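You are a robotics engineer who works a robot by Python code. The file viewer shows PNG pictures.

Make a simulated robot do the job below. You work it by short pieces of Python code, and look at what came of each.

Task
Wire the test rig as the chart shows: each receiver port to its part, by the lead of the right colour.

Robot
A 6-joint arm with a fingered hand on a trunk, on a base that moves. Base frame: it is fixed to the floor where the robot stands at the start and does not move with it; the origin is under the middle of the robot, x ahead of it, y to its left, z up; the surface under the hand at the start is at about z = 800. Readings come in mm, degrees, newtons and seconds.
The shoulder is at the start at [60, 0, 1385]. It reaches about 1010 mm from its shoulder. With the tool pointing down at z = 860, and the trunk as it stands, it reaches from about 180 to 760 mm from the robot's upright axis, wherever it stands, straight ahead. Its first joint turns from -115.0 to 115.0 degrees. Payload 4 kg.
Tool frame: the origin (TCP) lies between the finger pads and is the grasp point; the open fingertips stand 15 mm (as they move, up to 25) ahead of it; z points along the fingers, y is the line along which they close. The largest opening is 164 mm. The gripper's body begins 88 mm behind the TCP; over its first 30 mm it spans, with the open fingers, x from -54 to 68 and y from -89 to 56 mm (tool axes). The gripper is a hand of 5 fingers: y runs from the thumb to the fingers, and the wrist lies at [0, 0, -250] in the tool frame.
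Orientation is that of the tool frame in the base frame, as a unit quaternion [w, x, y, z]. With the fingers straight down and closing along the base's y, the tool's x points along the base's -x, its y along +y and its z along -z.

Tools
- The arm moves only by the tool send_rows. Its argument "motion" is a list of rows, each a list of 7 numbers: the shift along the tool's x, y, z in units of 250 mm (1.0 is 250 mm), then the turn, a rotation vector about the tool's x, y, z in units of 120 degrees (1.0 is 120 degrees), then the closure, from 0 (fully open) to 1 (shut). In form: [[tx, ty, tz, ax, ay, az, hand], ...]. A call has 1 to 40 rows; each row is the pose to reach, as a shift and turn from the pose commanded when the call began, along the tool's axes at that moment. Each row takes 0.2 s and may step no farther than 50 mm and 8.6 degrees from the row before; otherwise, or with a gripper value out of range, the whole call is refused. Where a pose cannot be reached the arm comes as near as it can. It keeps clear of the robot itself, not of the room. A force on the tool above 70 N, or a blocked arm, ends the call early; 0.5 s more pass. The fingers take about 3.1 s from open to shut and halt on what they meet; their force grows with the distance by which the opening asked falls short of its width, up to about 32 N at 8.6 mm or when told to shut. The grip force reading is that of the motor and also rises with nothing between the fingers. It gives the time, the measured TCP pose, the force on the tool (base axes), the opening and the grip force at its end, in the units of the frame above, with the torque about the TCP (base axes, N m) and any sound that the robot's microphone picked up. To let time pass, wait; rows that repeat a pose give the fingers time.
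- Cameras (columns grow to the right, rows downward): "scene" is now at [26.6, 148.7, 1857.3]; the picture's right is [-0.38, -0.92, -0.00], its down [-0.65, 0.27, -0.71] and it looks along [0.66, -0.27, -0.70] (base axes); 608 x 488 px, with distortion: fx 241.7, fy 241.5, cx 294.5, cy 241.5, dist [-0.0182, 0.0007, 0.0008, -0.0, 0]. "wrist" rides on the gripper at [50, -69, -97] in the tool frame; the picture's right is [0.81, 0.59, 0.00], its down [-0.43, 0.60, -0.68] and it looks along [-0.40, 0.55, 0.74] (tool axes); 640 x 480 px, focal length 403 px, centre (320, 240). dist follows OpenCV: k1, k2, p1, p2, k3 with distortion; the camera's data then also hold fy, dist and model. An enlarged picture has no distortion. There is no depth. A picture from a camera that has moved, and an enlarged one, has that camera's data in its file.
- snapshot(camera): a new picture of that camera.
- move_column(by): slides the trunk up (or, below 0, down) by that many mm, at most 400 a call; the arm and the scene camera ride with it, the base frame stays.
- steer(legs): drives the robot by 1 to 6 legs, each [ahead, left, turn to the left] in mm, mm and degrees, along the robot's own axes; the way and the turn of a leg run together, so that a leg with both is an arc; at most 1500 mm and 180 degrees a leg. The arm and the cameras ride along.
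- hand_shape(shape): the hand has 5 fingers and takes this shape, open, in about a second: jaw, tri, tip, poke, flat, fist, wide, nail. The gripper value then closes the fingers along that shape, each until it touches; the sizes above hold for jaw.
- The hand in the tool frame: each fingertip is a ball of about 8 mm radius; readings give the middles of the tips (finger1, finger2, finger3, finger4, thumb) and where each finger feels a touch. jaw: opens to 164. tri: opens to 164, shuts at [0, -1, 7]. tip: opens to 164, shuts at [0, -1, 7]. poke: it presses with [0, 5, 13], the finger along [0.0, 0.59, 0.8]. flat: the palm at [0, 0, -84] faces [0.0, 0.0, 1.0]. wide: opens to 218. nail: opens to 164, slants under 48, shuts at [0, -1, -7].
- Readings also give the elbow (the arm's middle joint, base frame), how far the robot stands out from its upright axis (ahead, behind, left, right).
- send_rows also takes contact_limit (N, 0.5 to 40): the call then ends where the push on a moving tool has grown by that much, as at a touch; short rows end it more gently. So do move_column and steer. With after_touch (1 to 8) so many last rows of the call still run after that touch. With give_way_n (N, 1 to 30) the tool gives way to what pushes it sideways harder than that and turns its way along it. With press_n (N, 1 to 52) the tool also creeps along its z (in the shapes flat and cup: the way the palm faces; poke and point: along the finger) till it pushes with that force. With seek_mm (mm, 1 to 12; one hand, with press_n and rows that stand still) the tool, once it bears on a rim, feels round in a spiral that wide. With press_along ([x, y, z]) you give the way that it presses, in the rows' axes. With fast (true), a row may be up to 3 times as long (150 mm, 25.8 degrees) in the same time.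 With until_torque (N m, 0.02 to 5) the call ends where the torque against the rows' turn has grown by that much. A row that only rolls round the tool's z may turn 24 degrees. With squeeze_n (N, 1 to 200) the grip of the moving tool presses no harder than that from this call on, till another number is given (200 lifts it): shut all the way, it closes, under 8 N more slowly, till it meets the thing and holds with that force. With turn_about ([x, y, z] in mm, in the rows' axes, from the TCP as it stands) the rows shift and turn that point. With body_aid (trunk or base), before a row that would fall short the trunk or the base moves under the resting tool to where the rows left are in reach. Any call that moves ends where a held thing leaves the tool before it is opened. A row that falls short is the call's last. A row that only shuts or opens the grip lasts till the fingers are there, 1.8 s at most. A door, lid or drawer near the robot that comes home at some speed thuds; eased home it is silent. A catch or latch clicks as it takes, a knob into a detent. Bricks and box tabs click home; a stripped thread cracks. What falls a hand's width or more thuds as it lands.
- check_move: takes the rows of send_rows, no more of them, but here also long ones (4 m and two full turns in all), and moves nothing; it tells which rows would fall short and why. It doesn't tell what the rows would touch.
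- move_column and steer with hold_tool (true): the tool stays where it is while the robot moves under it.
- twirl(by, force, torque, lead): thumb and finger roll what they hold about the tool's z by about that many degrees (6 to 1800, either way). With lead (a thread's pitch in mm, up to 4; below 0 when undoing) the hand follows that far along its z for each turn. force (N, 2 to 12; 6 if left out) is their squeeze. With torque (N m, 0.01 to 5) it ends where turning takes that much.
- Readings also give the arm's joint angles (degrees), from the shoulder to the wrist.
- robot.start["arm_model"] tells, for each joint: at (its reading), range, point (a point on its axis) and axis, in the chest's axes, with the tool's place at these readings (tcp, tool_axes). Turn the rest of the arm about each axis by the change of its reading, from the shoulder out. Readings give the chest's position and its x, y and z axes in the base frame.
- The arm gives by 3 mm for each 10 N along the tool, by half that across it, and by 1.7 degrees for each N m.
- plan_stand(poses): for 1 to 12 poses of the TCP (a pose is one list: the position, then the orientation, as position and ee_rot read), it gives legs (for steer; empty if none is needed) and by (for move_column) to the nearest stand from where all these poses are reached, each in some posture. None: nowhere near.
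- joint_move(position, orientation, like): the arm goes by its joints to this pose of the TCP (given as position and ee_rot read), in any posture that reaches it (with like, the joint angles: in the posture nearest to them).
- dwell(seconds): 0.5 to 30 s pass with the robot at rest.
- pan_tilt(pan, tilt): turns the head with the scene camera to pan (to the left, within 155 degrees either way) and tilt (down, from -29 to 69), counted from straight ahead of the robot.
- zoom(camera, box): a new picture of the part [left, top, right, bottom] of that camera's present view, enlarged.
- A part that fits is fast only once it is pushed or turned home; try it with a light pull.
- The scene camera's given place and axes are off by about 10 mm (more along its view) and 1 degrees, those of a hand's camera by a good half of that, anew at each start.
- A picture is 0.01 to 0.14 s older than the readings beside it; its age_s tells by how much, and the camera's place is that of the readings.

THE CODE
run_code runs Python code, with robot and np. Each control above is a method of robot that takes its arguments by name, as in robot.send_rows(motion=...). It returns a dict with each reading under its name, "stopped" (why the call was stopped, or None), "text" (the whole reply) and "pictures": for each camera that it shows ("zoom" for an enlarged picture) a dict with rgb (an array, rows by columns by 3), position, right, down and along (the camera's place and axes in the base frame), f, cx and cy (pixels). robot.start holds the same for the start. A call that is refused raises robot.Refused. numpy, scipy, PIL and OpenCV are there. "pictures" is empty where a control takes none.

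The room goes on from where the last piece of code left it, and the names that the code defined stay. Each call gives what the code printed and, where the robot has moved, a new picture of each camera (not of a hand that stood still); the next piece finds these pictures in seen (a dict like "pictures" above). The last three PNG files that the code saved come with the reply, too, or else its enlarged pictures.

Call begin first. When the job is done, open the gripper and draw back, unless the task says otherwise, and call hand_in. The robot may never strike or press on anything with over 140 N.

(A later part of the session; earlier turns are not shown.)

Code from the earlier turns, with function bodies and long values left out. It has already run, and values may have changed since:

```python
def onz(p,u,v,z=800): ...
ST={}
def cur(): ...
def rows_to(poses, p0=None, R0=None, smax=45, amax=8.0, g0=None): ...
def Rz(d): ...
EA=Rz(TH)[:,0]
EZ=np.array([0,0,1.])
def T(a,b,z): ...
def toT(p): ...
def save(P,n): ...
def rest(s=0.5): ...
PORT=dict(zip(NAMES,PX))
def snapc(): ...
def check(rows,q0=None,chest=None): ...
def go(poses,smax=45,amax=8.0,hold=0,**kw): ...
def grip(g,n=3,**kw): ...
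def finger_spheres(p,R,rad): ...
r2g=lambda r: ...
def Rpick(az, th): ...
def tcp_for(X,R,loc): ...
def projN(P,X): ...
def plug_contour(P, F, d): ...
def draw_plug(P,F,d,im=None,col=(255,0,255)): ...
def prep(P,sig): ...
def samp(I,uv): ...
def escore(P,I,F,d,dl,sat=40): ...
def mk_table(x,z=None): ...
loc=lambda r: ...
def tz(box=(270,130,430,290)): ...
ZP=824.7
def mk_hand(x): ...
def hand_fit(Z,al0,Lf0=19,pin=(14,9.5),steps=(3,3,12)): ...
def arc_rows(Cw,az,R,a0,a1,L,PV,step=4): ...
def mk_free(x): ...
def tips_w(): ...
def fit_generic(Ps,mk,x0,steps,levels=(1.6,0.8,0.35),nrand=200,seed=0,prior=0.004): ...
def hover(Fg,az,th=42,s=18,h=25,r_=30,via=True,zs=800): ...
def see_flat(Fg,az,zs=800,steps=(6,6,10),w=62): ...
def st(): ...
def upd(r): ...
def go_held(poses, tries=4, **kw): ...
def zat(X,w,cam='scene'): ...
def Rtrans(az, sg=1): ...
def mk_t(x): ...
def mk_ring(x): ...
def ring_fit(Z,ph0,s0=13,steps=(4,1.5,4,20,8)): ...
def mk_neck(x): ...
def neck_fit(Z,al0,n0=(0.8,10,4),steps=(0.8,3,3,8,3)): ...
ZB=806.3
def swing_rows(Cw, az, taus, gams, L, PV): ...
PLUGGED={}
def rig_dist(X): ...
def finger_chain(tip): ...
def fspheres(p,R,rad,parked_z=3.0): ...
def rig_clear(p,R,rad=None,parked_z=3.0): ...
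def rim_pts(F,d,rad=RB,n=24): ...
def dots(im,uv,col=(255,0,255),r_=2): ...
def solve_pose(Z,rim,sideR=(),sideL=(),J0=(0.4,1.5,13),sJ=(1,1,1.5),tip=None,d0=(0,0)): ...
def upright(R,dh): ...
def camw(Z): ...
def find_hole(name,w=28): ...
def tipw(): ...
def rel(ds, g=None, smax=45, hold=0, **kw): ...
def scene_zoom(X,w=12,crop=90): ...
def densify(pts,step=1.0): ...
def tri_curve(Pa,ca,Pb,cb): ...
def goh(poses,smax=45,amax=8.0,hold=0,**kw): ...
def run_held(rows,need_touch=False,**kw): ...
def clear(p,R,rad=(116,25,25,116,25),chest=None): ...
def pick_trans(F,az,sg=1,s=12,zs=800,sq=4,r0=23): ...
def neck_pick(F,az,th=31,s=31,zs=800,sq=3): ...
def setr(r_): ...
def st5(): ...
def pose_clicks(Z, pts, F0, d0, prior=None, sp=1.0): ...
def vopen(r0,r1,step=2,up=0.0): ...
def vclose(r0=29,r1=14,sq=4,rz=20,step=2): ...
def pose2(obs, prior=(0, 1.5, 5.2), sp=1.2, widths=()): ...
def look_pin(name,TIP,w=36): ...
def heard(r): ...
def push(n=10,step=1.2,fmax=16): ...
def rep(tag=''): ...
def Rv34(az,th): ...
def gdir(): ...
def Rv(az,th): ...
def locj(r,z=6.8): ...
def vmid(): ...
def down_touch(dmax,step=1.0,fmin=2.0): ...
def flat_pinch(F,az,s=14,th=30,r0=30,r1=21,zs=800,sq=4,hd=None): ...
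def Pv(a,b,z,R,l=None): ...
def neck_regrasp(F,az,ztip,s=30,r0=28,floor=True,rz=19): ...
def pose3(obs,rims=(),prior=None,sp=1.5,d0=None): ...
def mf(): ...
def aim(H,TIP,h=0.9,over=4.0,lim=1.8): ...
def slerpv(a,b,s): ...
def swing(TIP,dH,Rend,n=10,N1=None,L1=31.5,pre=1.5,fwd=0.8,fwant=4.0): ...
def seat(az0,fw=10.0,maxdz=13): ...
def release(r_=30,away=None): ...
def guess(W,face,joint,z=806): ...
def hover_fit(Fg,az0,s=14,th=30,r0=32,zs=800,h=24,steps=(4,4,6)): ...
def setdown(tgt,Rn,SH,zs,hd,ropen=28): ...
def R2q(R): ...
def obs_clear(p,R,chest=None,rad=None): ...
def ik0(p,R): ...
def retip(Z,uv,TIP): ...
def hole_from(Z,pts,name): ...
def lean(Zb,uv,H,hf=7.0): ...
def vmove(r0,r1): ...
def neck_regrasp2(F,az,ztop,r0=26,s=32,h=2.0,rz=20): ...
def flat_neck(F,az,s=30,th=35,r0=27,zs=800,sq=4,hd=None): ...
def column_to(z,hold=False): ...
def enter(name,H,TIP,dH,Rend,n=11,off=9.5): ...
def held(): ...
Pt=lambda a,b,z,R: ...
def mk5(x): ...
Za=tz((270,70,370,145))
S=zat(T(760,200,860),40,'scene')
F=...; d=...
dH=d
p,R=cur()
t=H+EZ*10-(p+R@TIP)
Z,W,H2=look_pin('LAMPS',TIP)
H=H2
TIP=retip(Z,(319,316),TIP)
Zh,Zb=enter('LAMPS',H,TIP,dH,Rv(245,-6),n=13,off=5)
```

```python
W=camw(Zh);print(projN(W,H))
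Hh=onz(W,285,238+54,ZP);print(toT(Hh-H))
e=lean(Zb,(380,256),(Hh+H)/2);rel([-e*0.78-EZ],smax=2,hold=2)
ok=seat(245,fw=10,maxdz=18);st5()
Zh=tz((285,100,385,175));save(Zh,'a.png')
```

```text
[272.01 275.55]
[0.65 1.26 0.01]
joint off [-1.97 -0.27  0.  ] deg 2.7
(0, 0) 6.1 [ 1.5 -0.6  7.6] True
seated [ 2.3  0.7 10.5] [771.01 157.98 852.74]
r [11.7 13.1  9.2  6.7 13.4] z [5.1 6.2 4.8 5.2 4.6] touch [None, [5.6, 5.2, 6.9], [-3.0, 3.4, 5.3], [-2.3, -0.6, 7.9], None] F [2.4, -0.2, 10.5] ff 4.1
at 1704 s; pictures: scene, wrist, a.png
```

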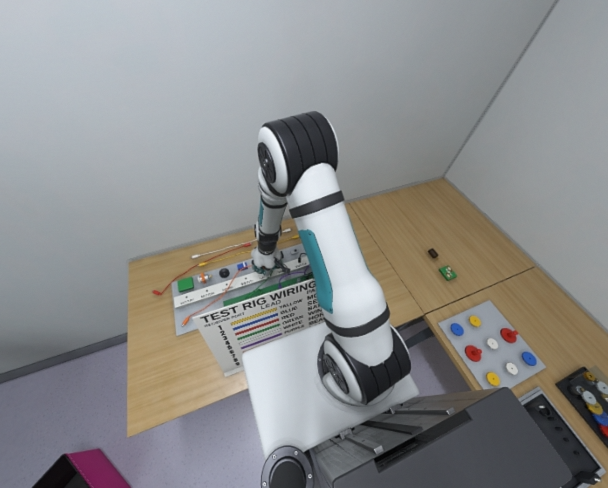

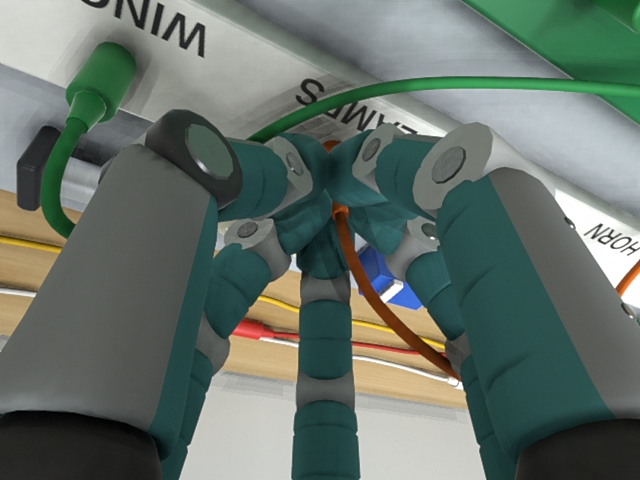

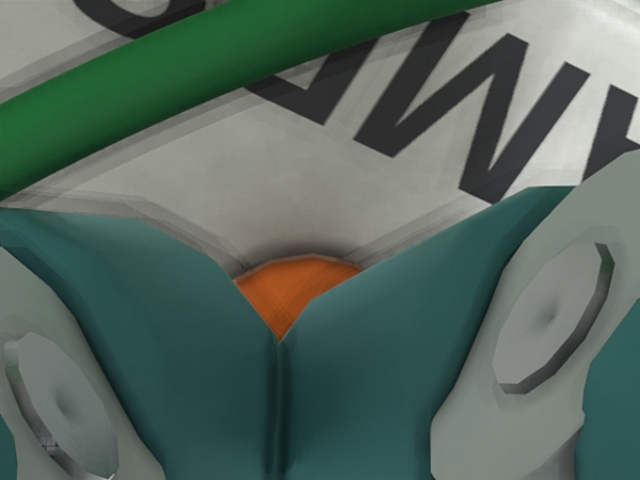

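```python
PLUGGED['LAMPS']='orange';rel([EZ*3]);release(26)
go([(T(760,260,1010),Rv(200,5),None),(T(700,450,950),Rv(120,20),r2g(40))],hold=2);setr(40);rest()
W=snapc();save(W,'a.png')
S=zat(T(730,330,830),55,'scene');save(S,'b.png')
```

```text
r [25.6 26.8 26.  26.  25.1] z [5.6 7.5 6.9 6.1 7.4] touch None F [0.54, -0.18, 0.48] ff 0.0
r [26.6 26.8 26.  26.  25.1] z [6.  7.5 6.9 6.1 7.4] touch None F [-0.4, 0.09, 0.25] ff 0.1
at 1717 s; pictures: scene, wrist, a.png, b.png
```

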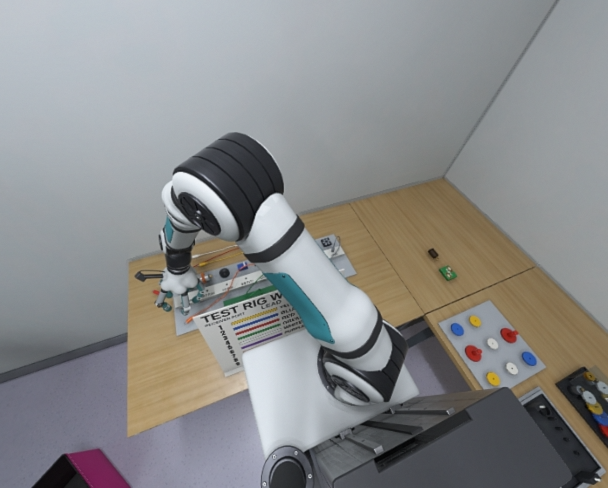

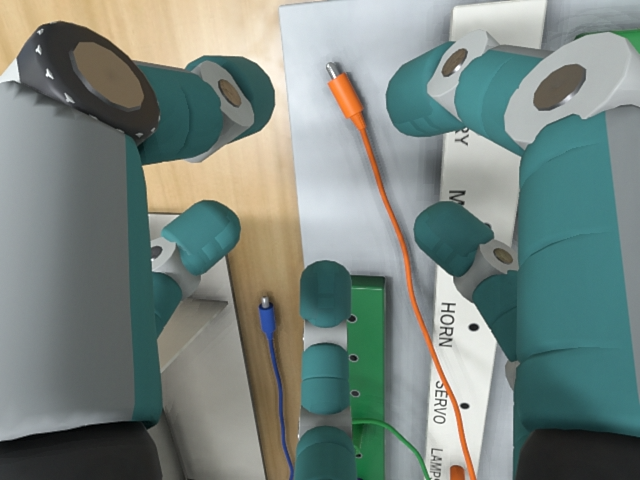

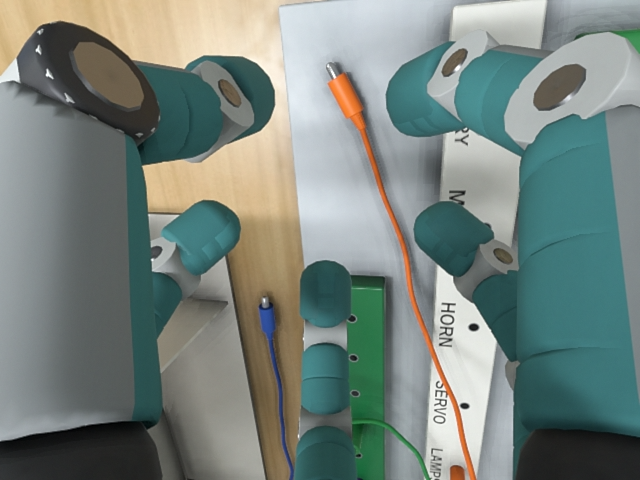

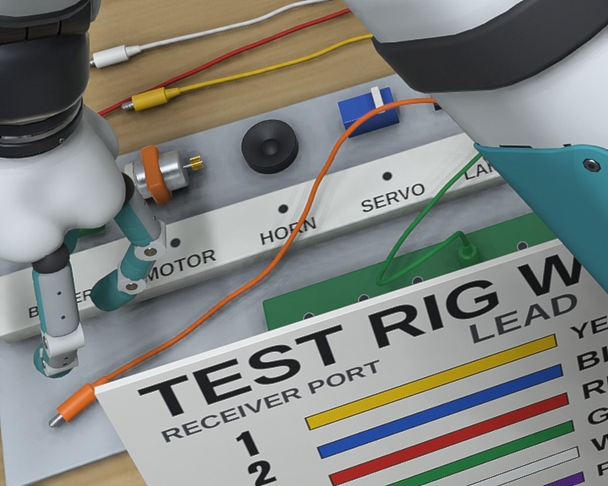

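```python
Fg,az=guess(W,(338,77),(363,129),ZB+6);print(toT(Fg),az)
F,az,sc=hover_fit(Fg,az,s=16,th=30,r0=29,zs=ZB,h=28)
Rp=Rv(az,30);X=F-Rz(az)@EA*16;X[2]=ZB+8;setr(29)
c_=rig_clear(tcp_for(X,Rp,locj(29))+[0,0,1],Rp);print(c_)
if c_.min()>0 and sc>0.3:
    flat_pinch(F,az,s=16,th=30,r0=29,zs=ZB)
    rel([EZ*5,EZ*20],smax=5,hold=2);st5();print(held())
    Zp=tz((230,130,450,295));save(Zp,'b.png')
```

```text
[679.4  480.15 812.3 ] 114.90913630609376
fit [676.79 480.09 812.3 ] 117.2 0.58
[17.47  1.26  1.26 17.5  27.49]
rig [17.47  1.26  1.26 17.5  27.49]
err [-0.29 -0.06]
down 7.0 [683.81 466.49 815.67]
r [30.1 27.7 27.8 29.3 28.8] z [6.8 5.8 5.7 6.4 6.4] touch [None, [12.3, 24.2, 15.6], [-12.6, 24.2, 14.8], None, None] F [0.1, -1.0, 3.4] ff 0.0
None
r [11.7 14.3 16.3 11.3 11.8] z [3.5 7.1 6.2 4.8 4.7] touch [None, [6.4, 9.0, 6.6], [-7.0, 11.1, 7.1], None, None] F [0.2, 0.5, -0.9] ff 4.0
r [11.7 14.3 16.3 11.3 11.8] z [3.5 7.1 6.2 4.8 4.7] touch [None, [7.4, 9.6, 7.2], [-7.8, 11.0, 7.0], None, None] F [0.15, -0.1, 0.1] ff 3.6
True
at 1736 s; pictures: scene, wrist, a.png, b.png
```

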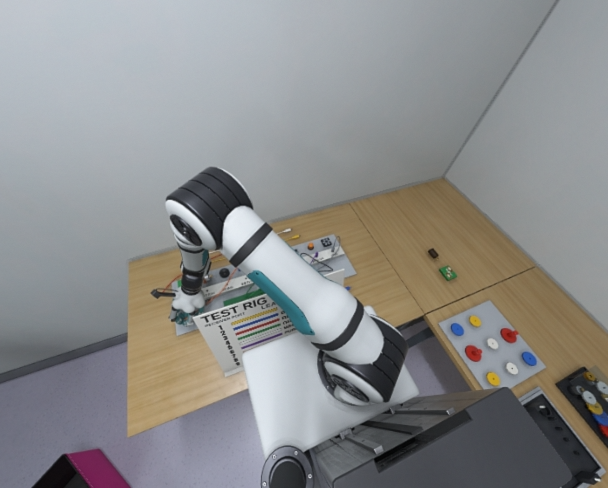

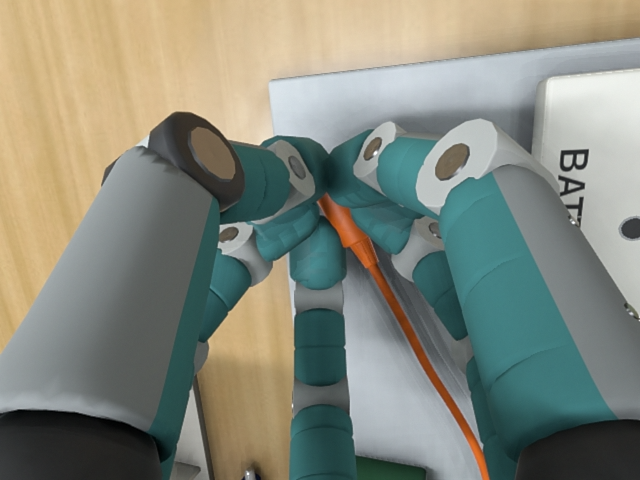

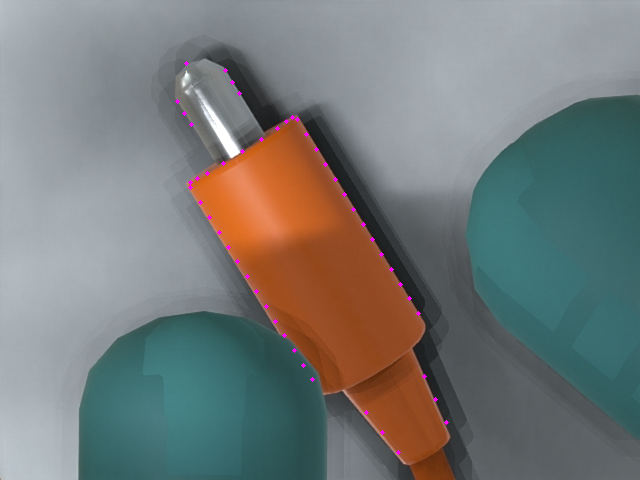

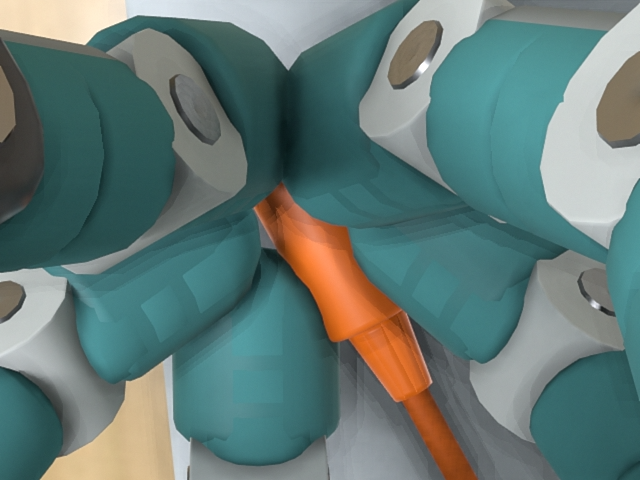

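```python
LJ=locj(16,5.5);setr(15)
goh([Pv(700,440,890,Rv(120,25)),Pv(800,390,925,Rv(140,15)),Pv(900,310,930,Rv(178,3)),Pv(810,300,915,Rv(180,15)),Pv(725,297,885,Rv(180,30)),Pv(718,297,862,Rv(180,30))],smax=22,amax=5,hold=2);rest();st5()
Zp=tz((230,130,450,295));save(Zp,'a.png')
S=zat(T(790,230,840),50,'scene');save(S,'b.png')
```

```text
r [11.7 14.3 16.3 11.3 11.8] z [3.5 7.1 6.2 4.8 4.7] touch [None, [7.2, 8.5, 6.6], [-6.7, 11.6, 7.1], None, None] F [-0.23, 0.04, -0.13] ff 4.0
at 1745 s; pictures: scene, wrist, a.png, b.png
```

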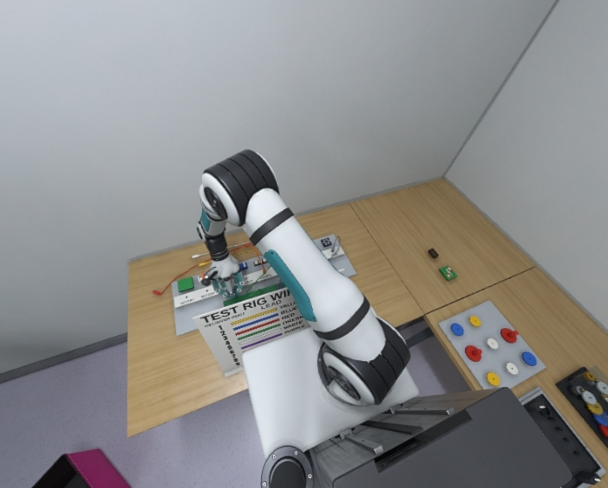

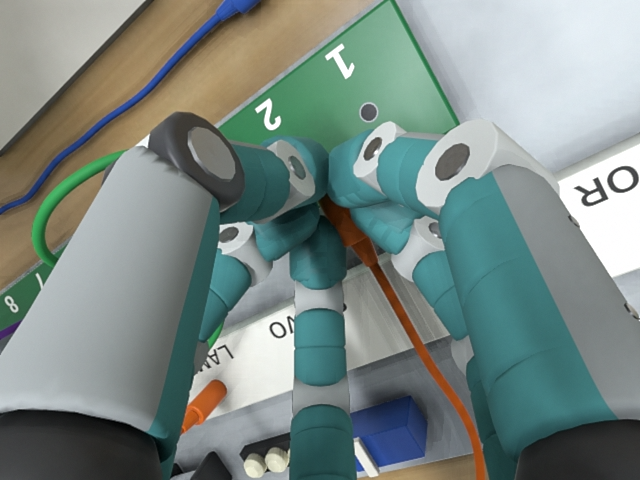

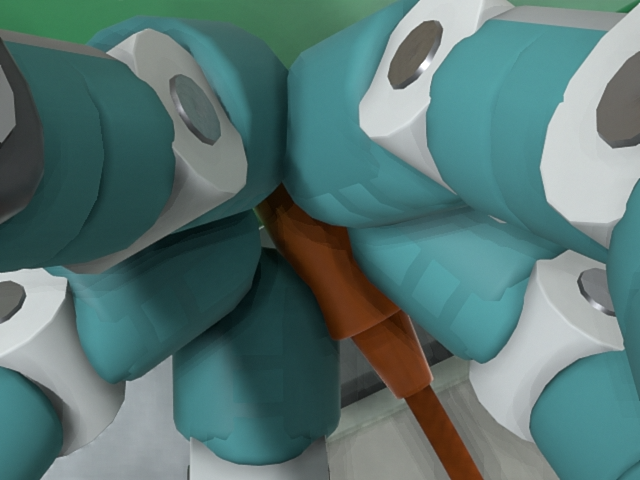

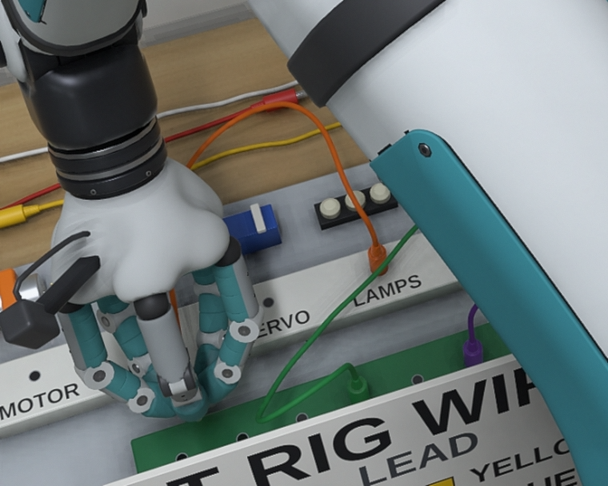

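```python
Fh,dh,e=pose_clicks(Zp,[(-24,(364,313)),(-34,(414,386))],[0,0,12],-gdir()*0.87+[0,0,.5],prior=[0,10.5,6.8],sp=0.7);SH=Fh-24*dh;print(Fh,dh,e,SH)
Rn=Rv(178,30);print(toT(Rn@dh))
F,az,sc=setdown(T(711.2,296,ZP+6),Rn,SH,ZP,180,28)
```

```text
[-2.73 -1.21 17.83] [-0.16 -0.71  0.68] 0.2867578541877502 [ 1.16 15.91  1.47]
[-0.96 -0.13 -0.23]
down 1.0 [703.42 294.77 832.17]
r [11.7 14.7 15.1 11.3 11.8] z [3.5 5.5 6.7 4.8 4.7] touch [None, [7.2, 8.6, 7.3], [-6.3, 9.9, 6.6], None, None] F [0.4, -0.7, 2.0] ff 4.1
None
r [27.5 28.  28.5 27.5 26.8] z [5.9 6.3 6.6 6.1 5.7] touch None F [0.56, 0.67, -0.03] ff 0.1
fit [688.84 292.01 830.7 ] 192.1 0.6 [706.49 295.75 833.39]
at 1753 s; pictures: scene, wrist, a.png
```

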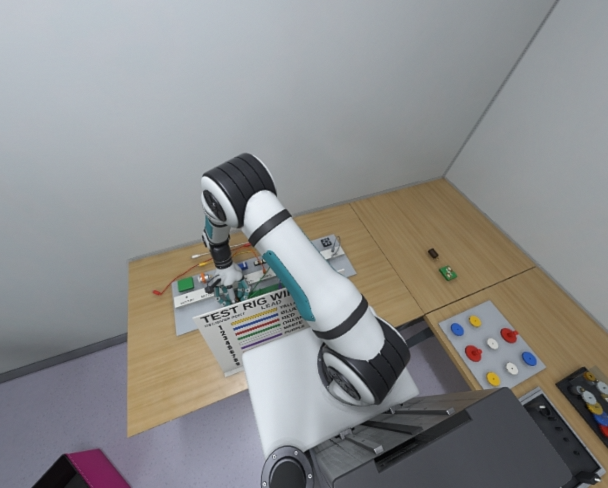

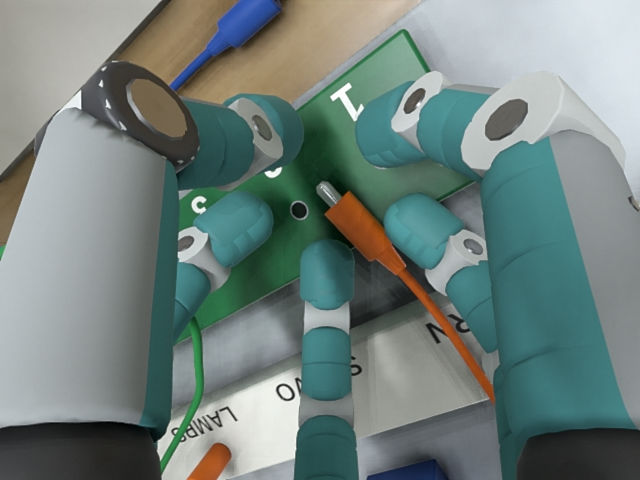

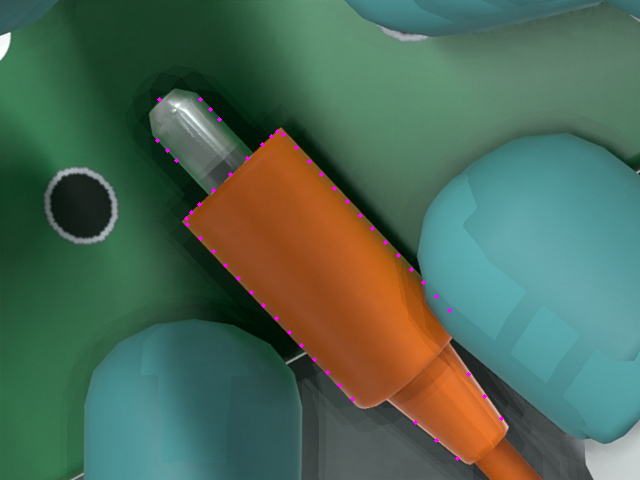

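```python
Rn=Rv(186,30);m=vmid();go([(tcp_for(T(*m)+EZ*2,Rn,locj(28)),Rn,None)],hold=1)
im=neck_regrasp(F,az,ZP+1.0,s=32,r0=28,floor=False,rz=19);save(im,'a.png')
grip(1.0,n=3,squeeze_n=4);st5()
Z=tz((220,100,440,290));save(Z,'b.png');print(vmid())
rel([EZ*4,EZ*10,EZ*25],smax=3,hold=2);rest();st5()
Z=tz((220,70,440,260));save(Z,'c.png')
```

```text
at [719.66 297.01 827.62] want [720.13 298.7  830.7 ]
None
r [10.7 14.6 14.7 12.6 16.8] z [3.9 4.9 5.2 3.8 6.4] touch [[6.1, 0.0, 6.5], [3.6, 10.2, 4.1], [-4.4, 7.7, 5.6], [-6.1, -1.5, 7.5], [-0.7, -16.8, 15.3]] F [0.3, 0.1, -0.2] ff 3.8
r [12.2 14.6 14.7 12.6 17.1] z [4.4 4.9 5.1 3.8 7. ] touch [[6.0, 0.0, 6.2], [3.8, 10.2, 4.6], [-4.5, 7.9, 6.3], [-6.2, -2.0, 6.8], [-0.6, -17.5, 14.8]] F [0.18, 0.03, 0.39] ff 3.8
[720.29 296.38 830.19]
r [12.2 14.6 15.1 12.6 17.1] z [4.4 4.9 4.6 3.8 7. ] touch [[6.6, 0.2, 5.3], [3.9, 10.2, 4.3], [-4.3, 8.4, 6.2], [-5.7, -1.9, 6.9], [-0.9, -17.0, 15.0]] F [-0.18, -0.1, -0.35] ff 3.9
at 1762 s; pictures: scene, wrist, a.png, b.png, c.png
```

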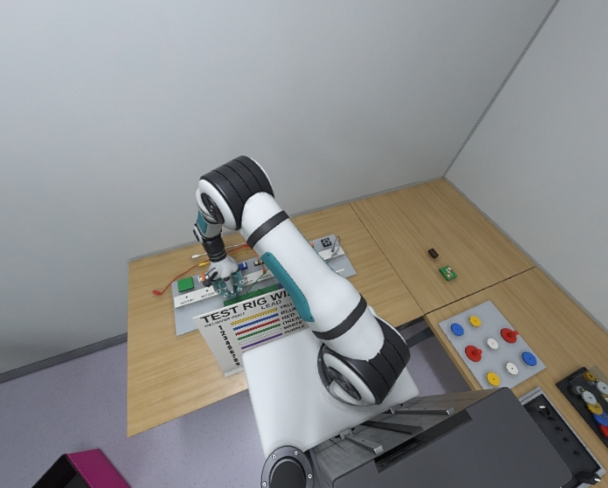

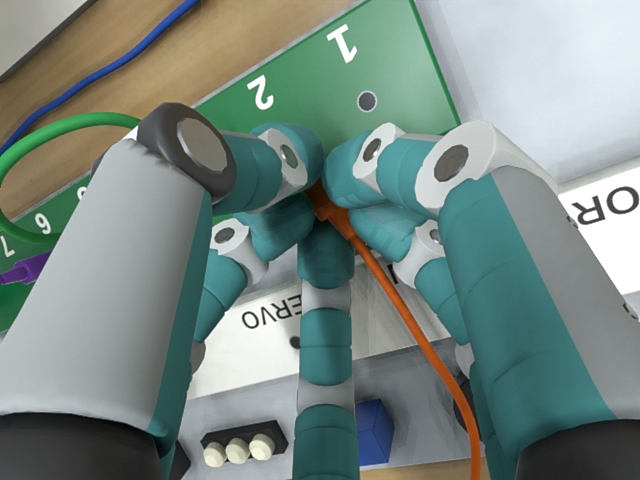

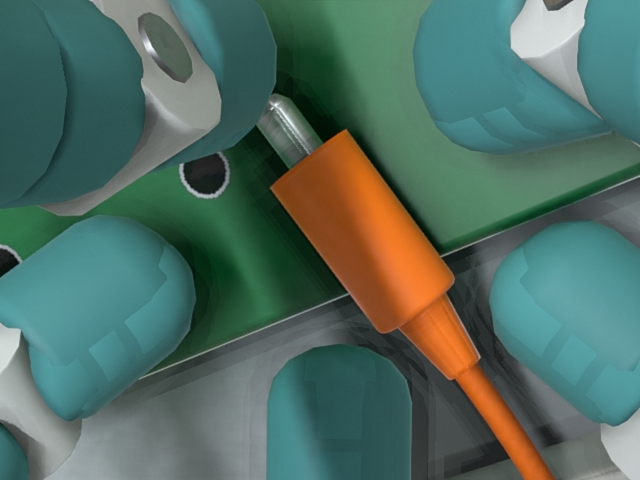

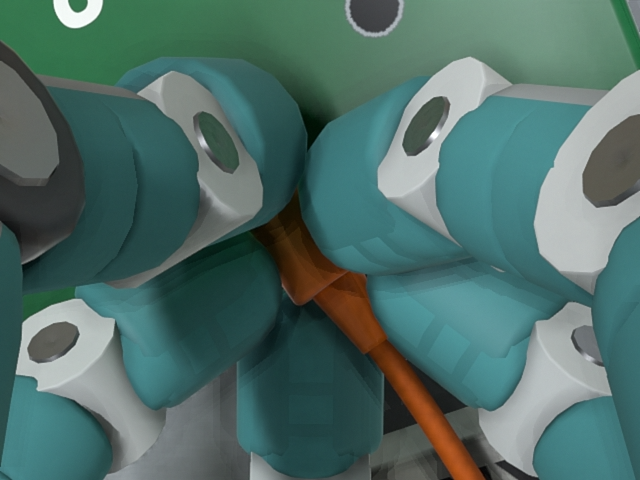

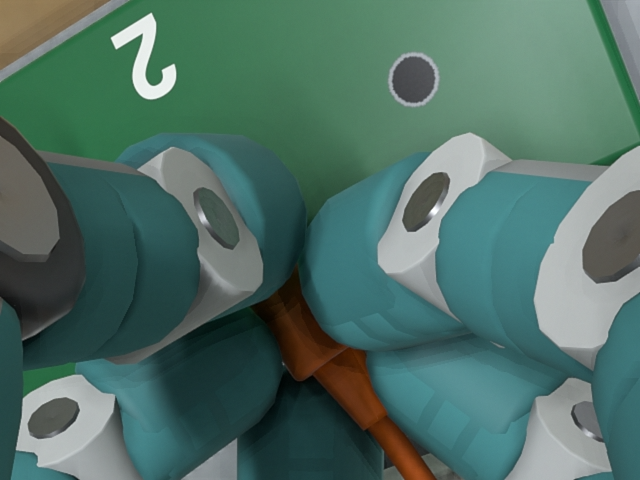

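```python
p,R=cur();S=zat(p,14,'scene');save(S,'a.png')
grip(1.0,n=5,squeeze_n=7);st5()
Z=tz((220,70,440,260));save(Z,'b.png')
```

```text
r [11.2 13.5 13.  11.  12.4] z [4.3 6.2 5.2 3.5 4.7] touch [[5.2, -2.3, 4.7], [5.4, 6.1, 3.2], [-4.1, 7.0, 6.3], [-6.4, -2.7, 5.4], None] F [0.09, 0.06, -0.01] ff 6.9
at 1763 s; pictures: scene, wrist, a.png, b.png
```

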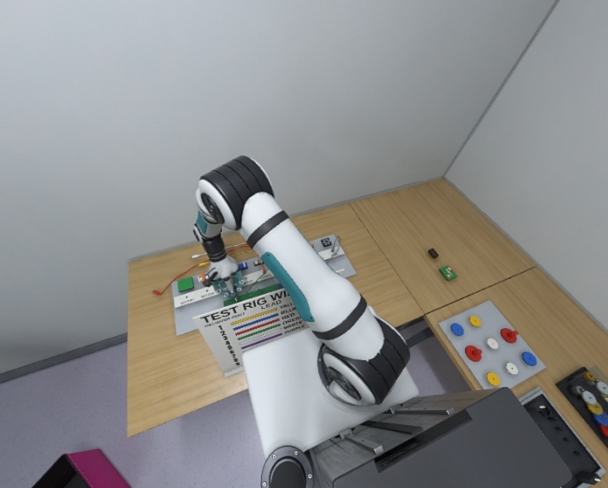

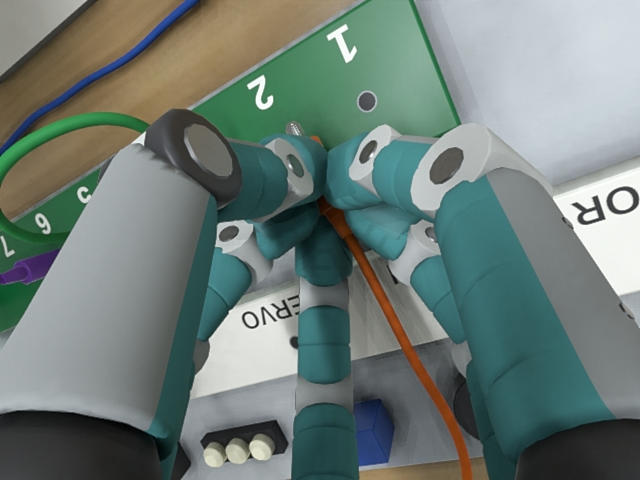

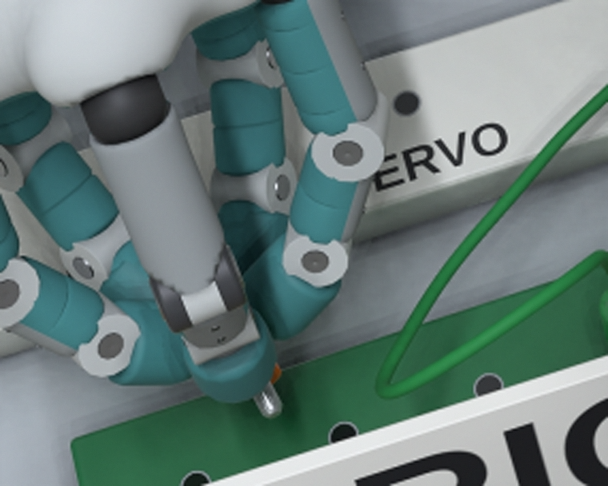

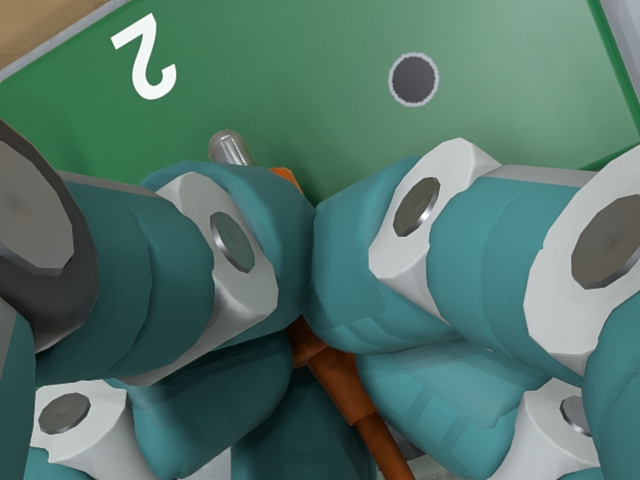

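```python
LJ=locj(10,5.5)
P_=[Pv(745,295,950,Rv(186,20)),Pv(760,200,965,Rv(195,8)),Pv(740,95,950,Rv(200,0))]
print(check(rows_to(P_,smax=15,amax=3)))
goh(P_,smax=15,amax=3,hold=2);rest();st5()
W=snapc();save(W,'a.png');print(ST['joint angles'])
S=zat(T(720,80,860),35,'scene');save(S,'c.png')
```

```text
{'ok': True, 'margin': np.float64(17.7), 'step': np.float64(3.1), 'clear': np.float64(64.6), 'q': array([ -2.62,  23.55,   0.  , 129.31,   0.23,  27.04, -17.55])}
r [11.2 13.5 13.  11.  12.4] z [4.3 6.2 5.2 3.5 4.7] touch [[6.0, -2.4, 5.1], [4.7, 6.1, 4.3], [-3.6, 6.2, 6.4], [-5.2, -3.0, 6.7], None] F [0.23, 0.0, 0.05] ff 6.5
[-2.9, 23.3, 0.0, 129.3, -0.2, 27.3, -16.9]
at 1769 s; pictures: scene, wrist, a.png, c.png
```

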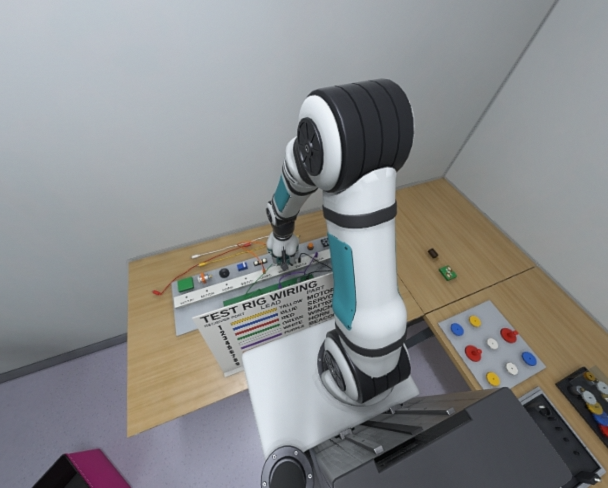

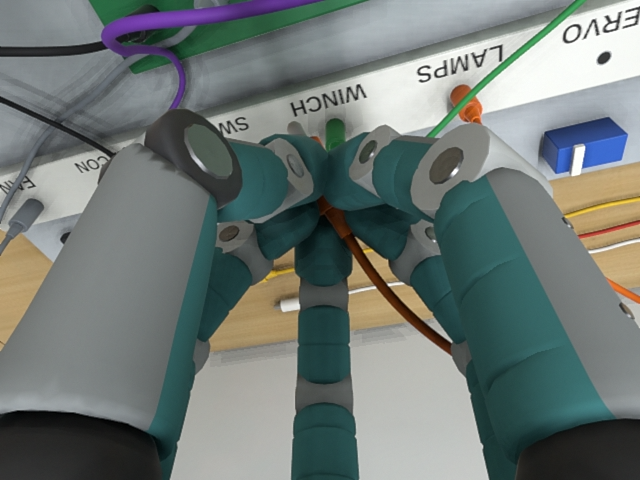

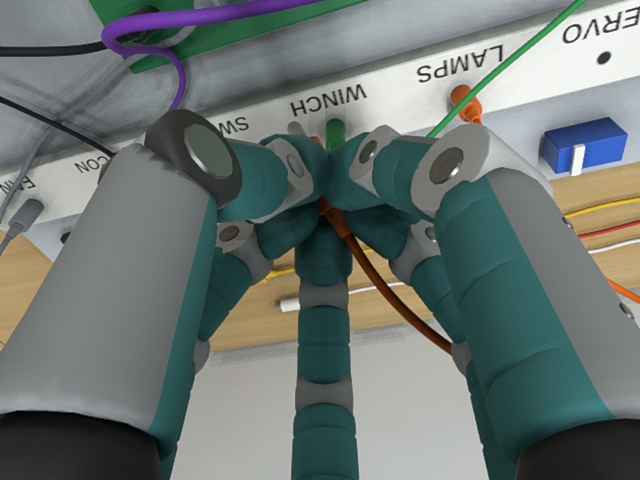

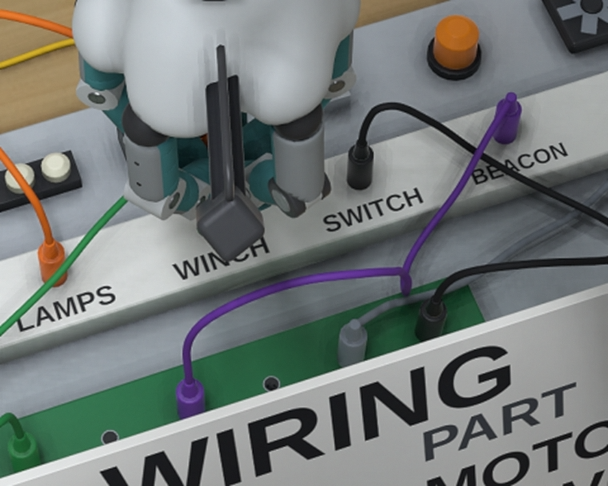

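```python
P_=[Pv(735,95,900,Rv(218,-6)),Pv(728,100,876,Rv(220,-14))]
print(check(rows_to(P_,smax=8,amax=2)))
goh(P_,smax=8,amax=2,hold=2);rest();st5()
Za=tz((250,100,350,175));Zb=tz((280,175,380,250));save(Za,'a.png');save(Zb,'b.png');print(ST['joint angles'])
```

```text
{'ok': True, 'margin': np.float64(11.2), 'step': np.float64(19.6), 'clear': np.float64(60.2), 'q': array([   2.97,   33.6 ,    0.  ,  135.84,   89.15,    9.54, -131.21])}
r [10.1 12.4 12.4 11.  12.4] z [4.4 3.9 4.8 3.5 4.7] touch [[5.0, -2.2, 5.9], [4.6, 7.4, 4.2], [-2.7, 7.3, 6.1], [-4.2, -3.0, 6.3], None] F [0.2, 0.14, 0.34] ff 6.6
[3.1, 33.3, 0.0, 136.2, 90.2, 9.8, -132.6]
at 1773 s; pictures: scene, wrist, a.png, b.png
```

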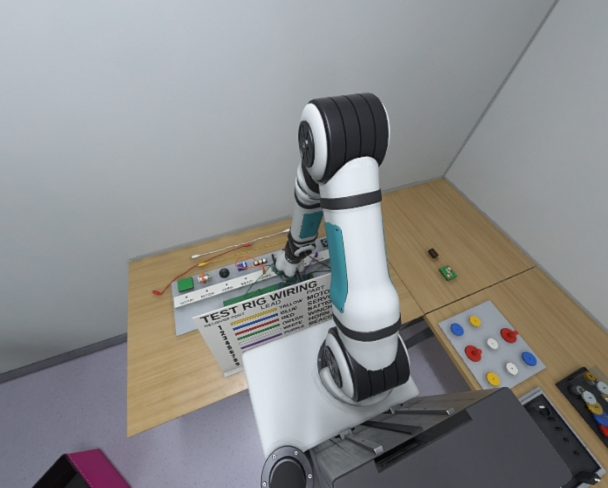

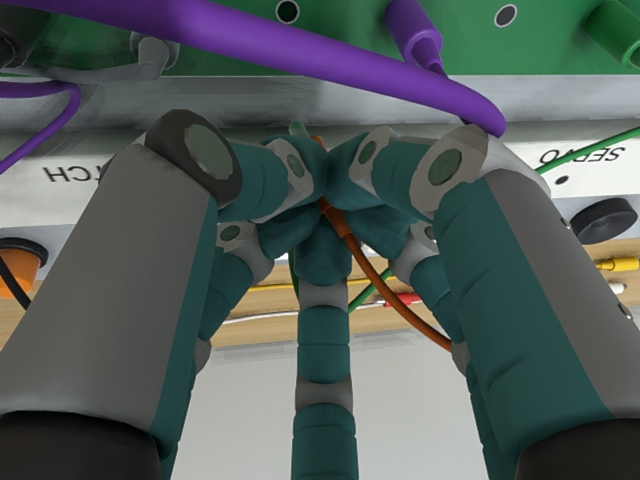

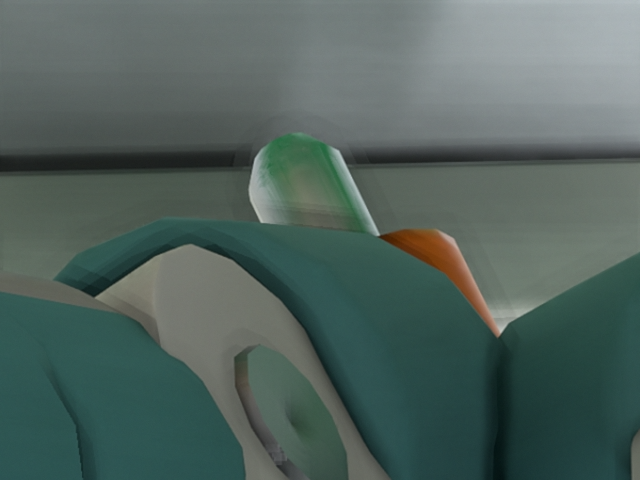

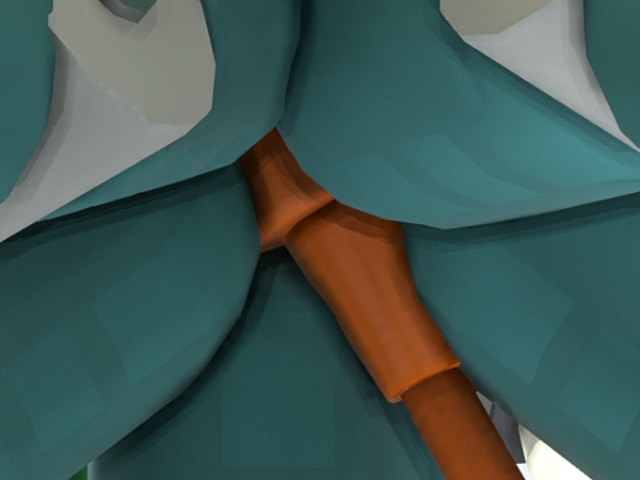

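```python
F,d=pose3([(Za,6.9,(297,181)),(Zb,-34,(423,376))],prior=gdir()*7+[0,0,5.2])
TIP=F+6.9*d;dH=d
p,R=cur();print(toT(R@d),toT(p+R@TIP))
H,im=find_hole('7',w=20);save(im,'b.png')
t=H+EZ*10-(p+R@TIP);print(toT(t))
P_=[(p+t*[1,1,0.3],R,None),(p+t,R,None)];print(check(rows_to(P_,smax=4)))
rel([t*[1,1,0.3],t],smax=4,hold=2);rest();st5()
Z,W,H2=look_pin('7',TIP);print(toT(H2-H))
```

```text
F [ -0.39 -11.99  24.88] d [-0.02 -0.69  0.72] tilt 44.0 tip [ -0.49 -16.79  29.84] J [ 0.12 11.62  0.42] res 0.01
[-0.37 -0.33 -0.87] [713.81  88.13 847.34]
hole 7 [0.27 0.69 3.27] 0.75
[-28.32  -1.66 -12.65]
{'ok': True, 'margin': np.float64(6.6), 'step': np.float64(2.6), 'clear': np.float64(28.8), 'q': array([   3.73,   34.54,    0.  ,  139.82,  115.33,   11.03, -158.76])}
r [10.1 12.4 12.4 11.  12.4] z [4.4 3.9 4.8 3.5 4.7] touch [[4.3, -2.8, 6.1], [3.9, 6.9, 4.3], [-3.9, 6.6, 6.0], [-4.8, -3.4, 6.2], None] F [0.27, -0.11, -0.06] ff 7.0
hole [0.01 0.51] 0.7 tip px [323.77 313.84]
[-0.26 -0.18  0.  ]
at 1776 s; pictures: scene, wrist, b.png, a.png
```

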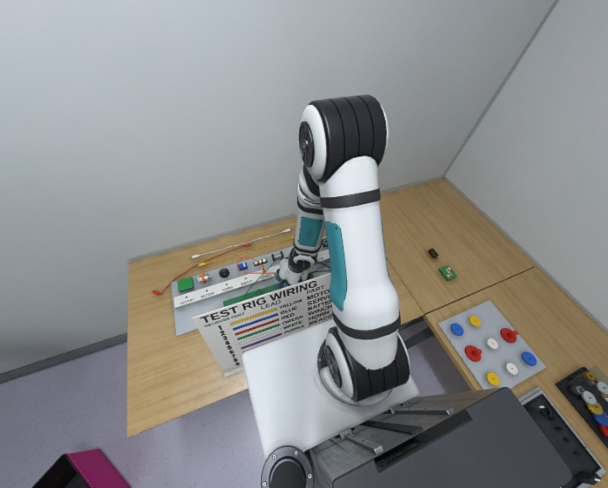

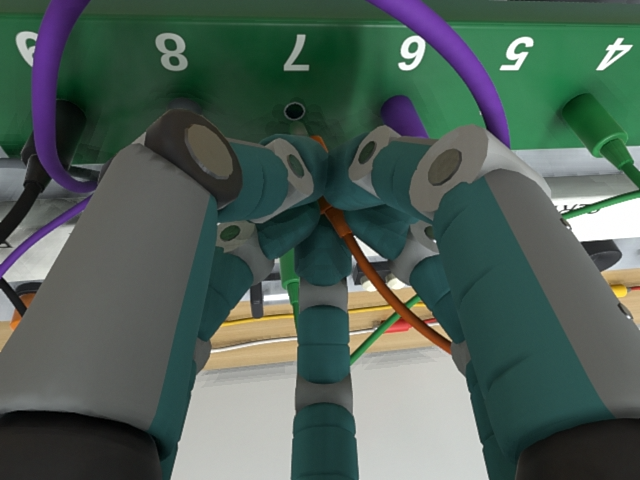

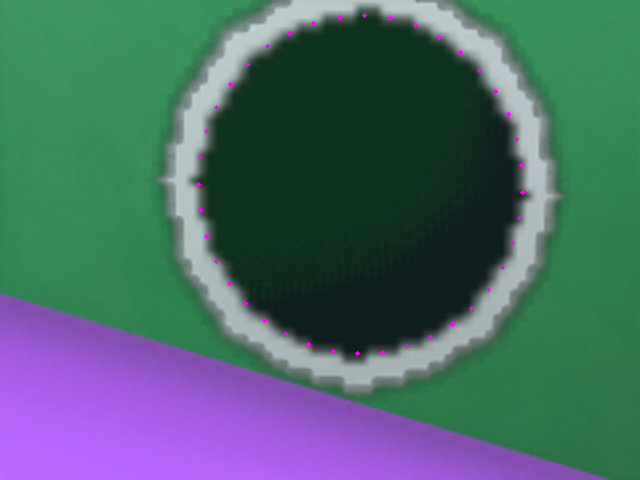

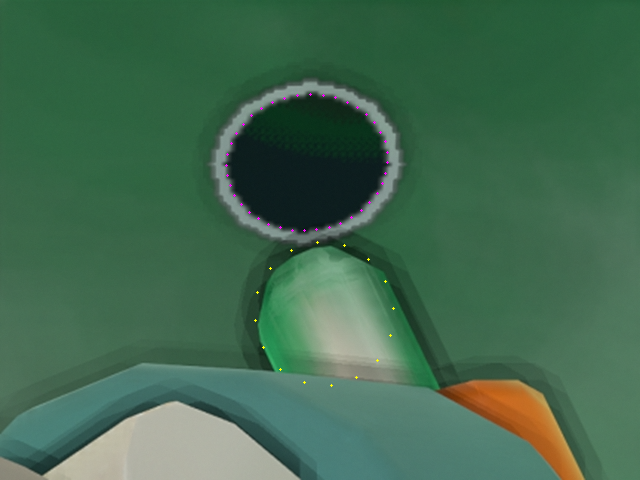

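```python
H=H2;TIP=retip(Z,(324,314),TIP)
grip(1.0,n=2,squeeze_n=5)
Zh,Zb=enter('7',H,TIP,dH,Rv(220,-5),n=11,off=6)
```

```text
t [-0.99 -0.17 -8.06] los 39.0
along 2.4 [-0.62  1.25  2.51]
hole [0.9  0.99] 0.47 tip px [315.1 314. ]
L0 33.8 N0 [0.02 6.73 5.5 ]
1 [0.6 1.2 1.5] 0.7 [] 
2 [0.6 0.9 1.2] 1.5 [] stopped in row 2: the held thing left th
3 [1.7 0.8 3.2] 1.7 [] 
4 [2.  1.7 3.9] 1.8 [] 
5 [0.7 1.  3.1] 2.0 [] 
6 [2.5 1.4 5.2] 1.7 [] 
7 [1.1 0.5 4.3] 1.6 [] 
8 [1.5 0.9 4.7] 1.4 [] 
9 [2.3 0.4 4. ] 1.4 [] 
10 [0.7 1.5 3.9] 1.4 [] 
11 [0.5 0.5 3.6] 1.5 [] 
r [ 9.1 11.6 12.1 10.6 11.8] z [4.  4.7 5.6 3.6 4.3] touch [None, [5.9, 6.0, 7.5], [-4.8, 6.2, 7.9], None, None] F [0.6, 0.3, 3.6] ff 5.0
at 1790 s; pictures: scene, wrist, a.png, b.png, c.png
```

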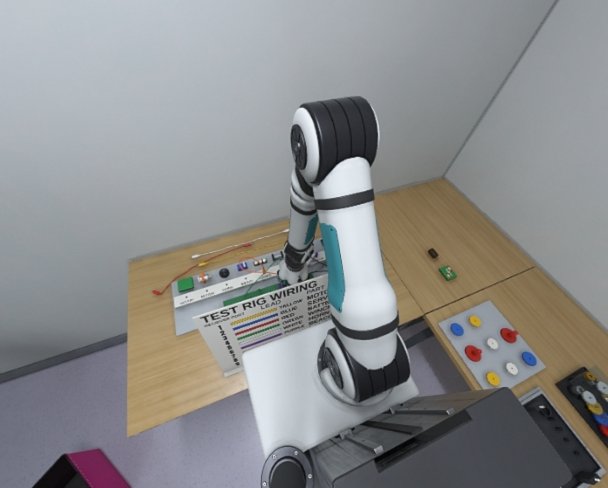

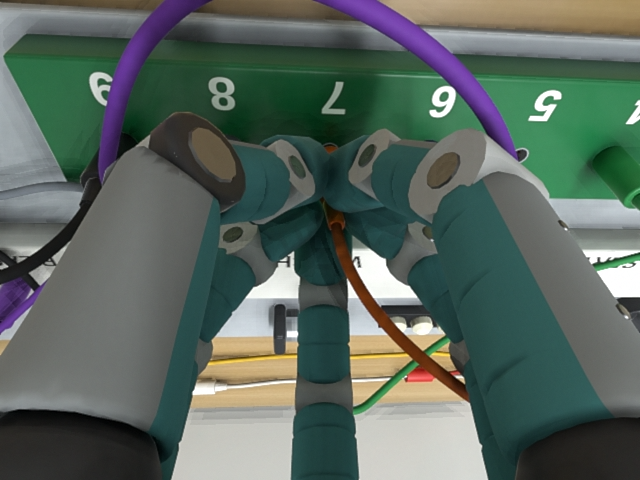

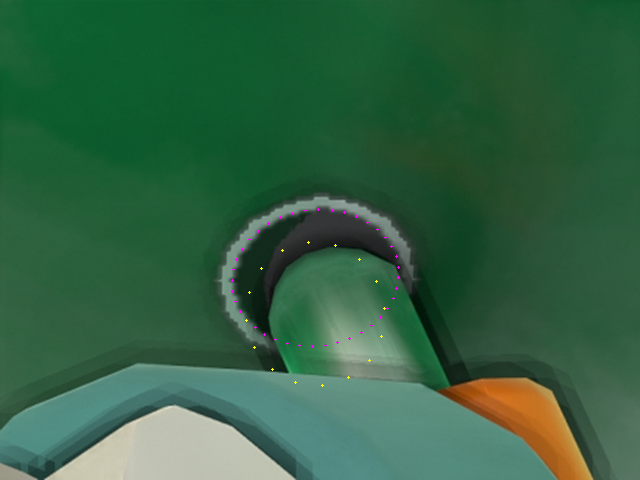

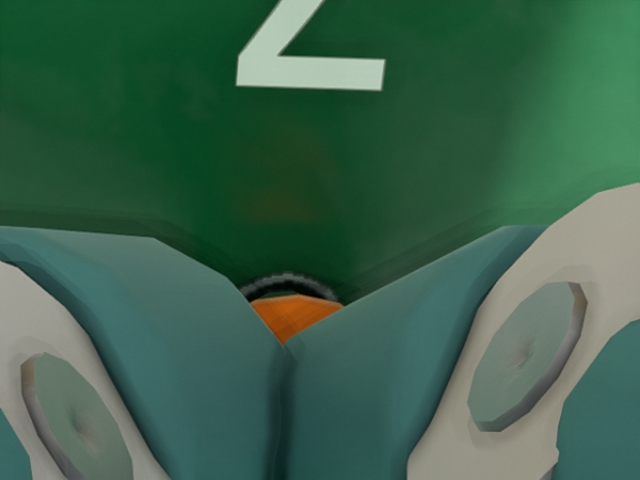

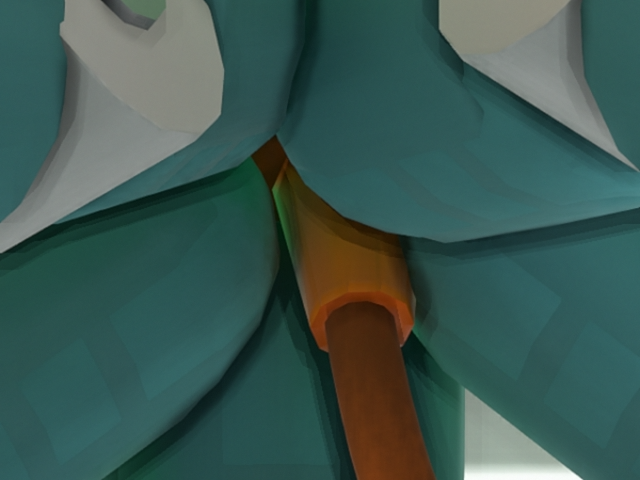

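```python
W=camw(Zh);print(projN(W,H))
Hh=onz(W,288,274+52,ZP);print(toT(Hh-H))
e=lean(Zb,(362,333),(Hh+H)/2);rel([-e*0.78-EZ],smax=2,hold=2)
ok=seat(220,fw=10,maxdz=18);st5()
Zh=tz((285,100,385,175));save(Zh,'a.png')
```

```text
[290.93 313.66]
[ 0.85 -0.13  0.01]
joint off [-0.21 -0.83  0.  ] deg 1.1
(0, 0) 1.6 [ 1.4 -0.2  8.9] False
(1.6, 220) 4.5 [ 0.9 -0.1  6.5] True
seated [ 2.5  2.3 11.7] [682.33  83.65 849.93]
r [ 9.1 11.6 12.1  9.4 11.8] z [4.  4.7 5.6 3.8 4.3] touch [[5.0, -2.3, 6.0], [4.7, 5.3, 8.2], [-5.0, 6.2, 8.6], None, None] F [3.2, 1.3, 11.7] ff 5.4
at 1798 s; pictures: scene, wrist, a.png
```

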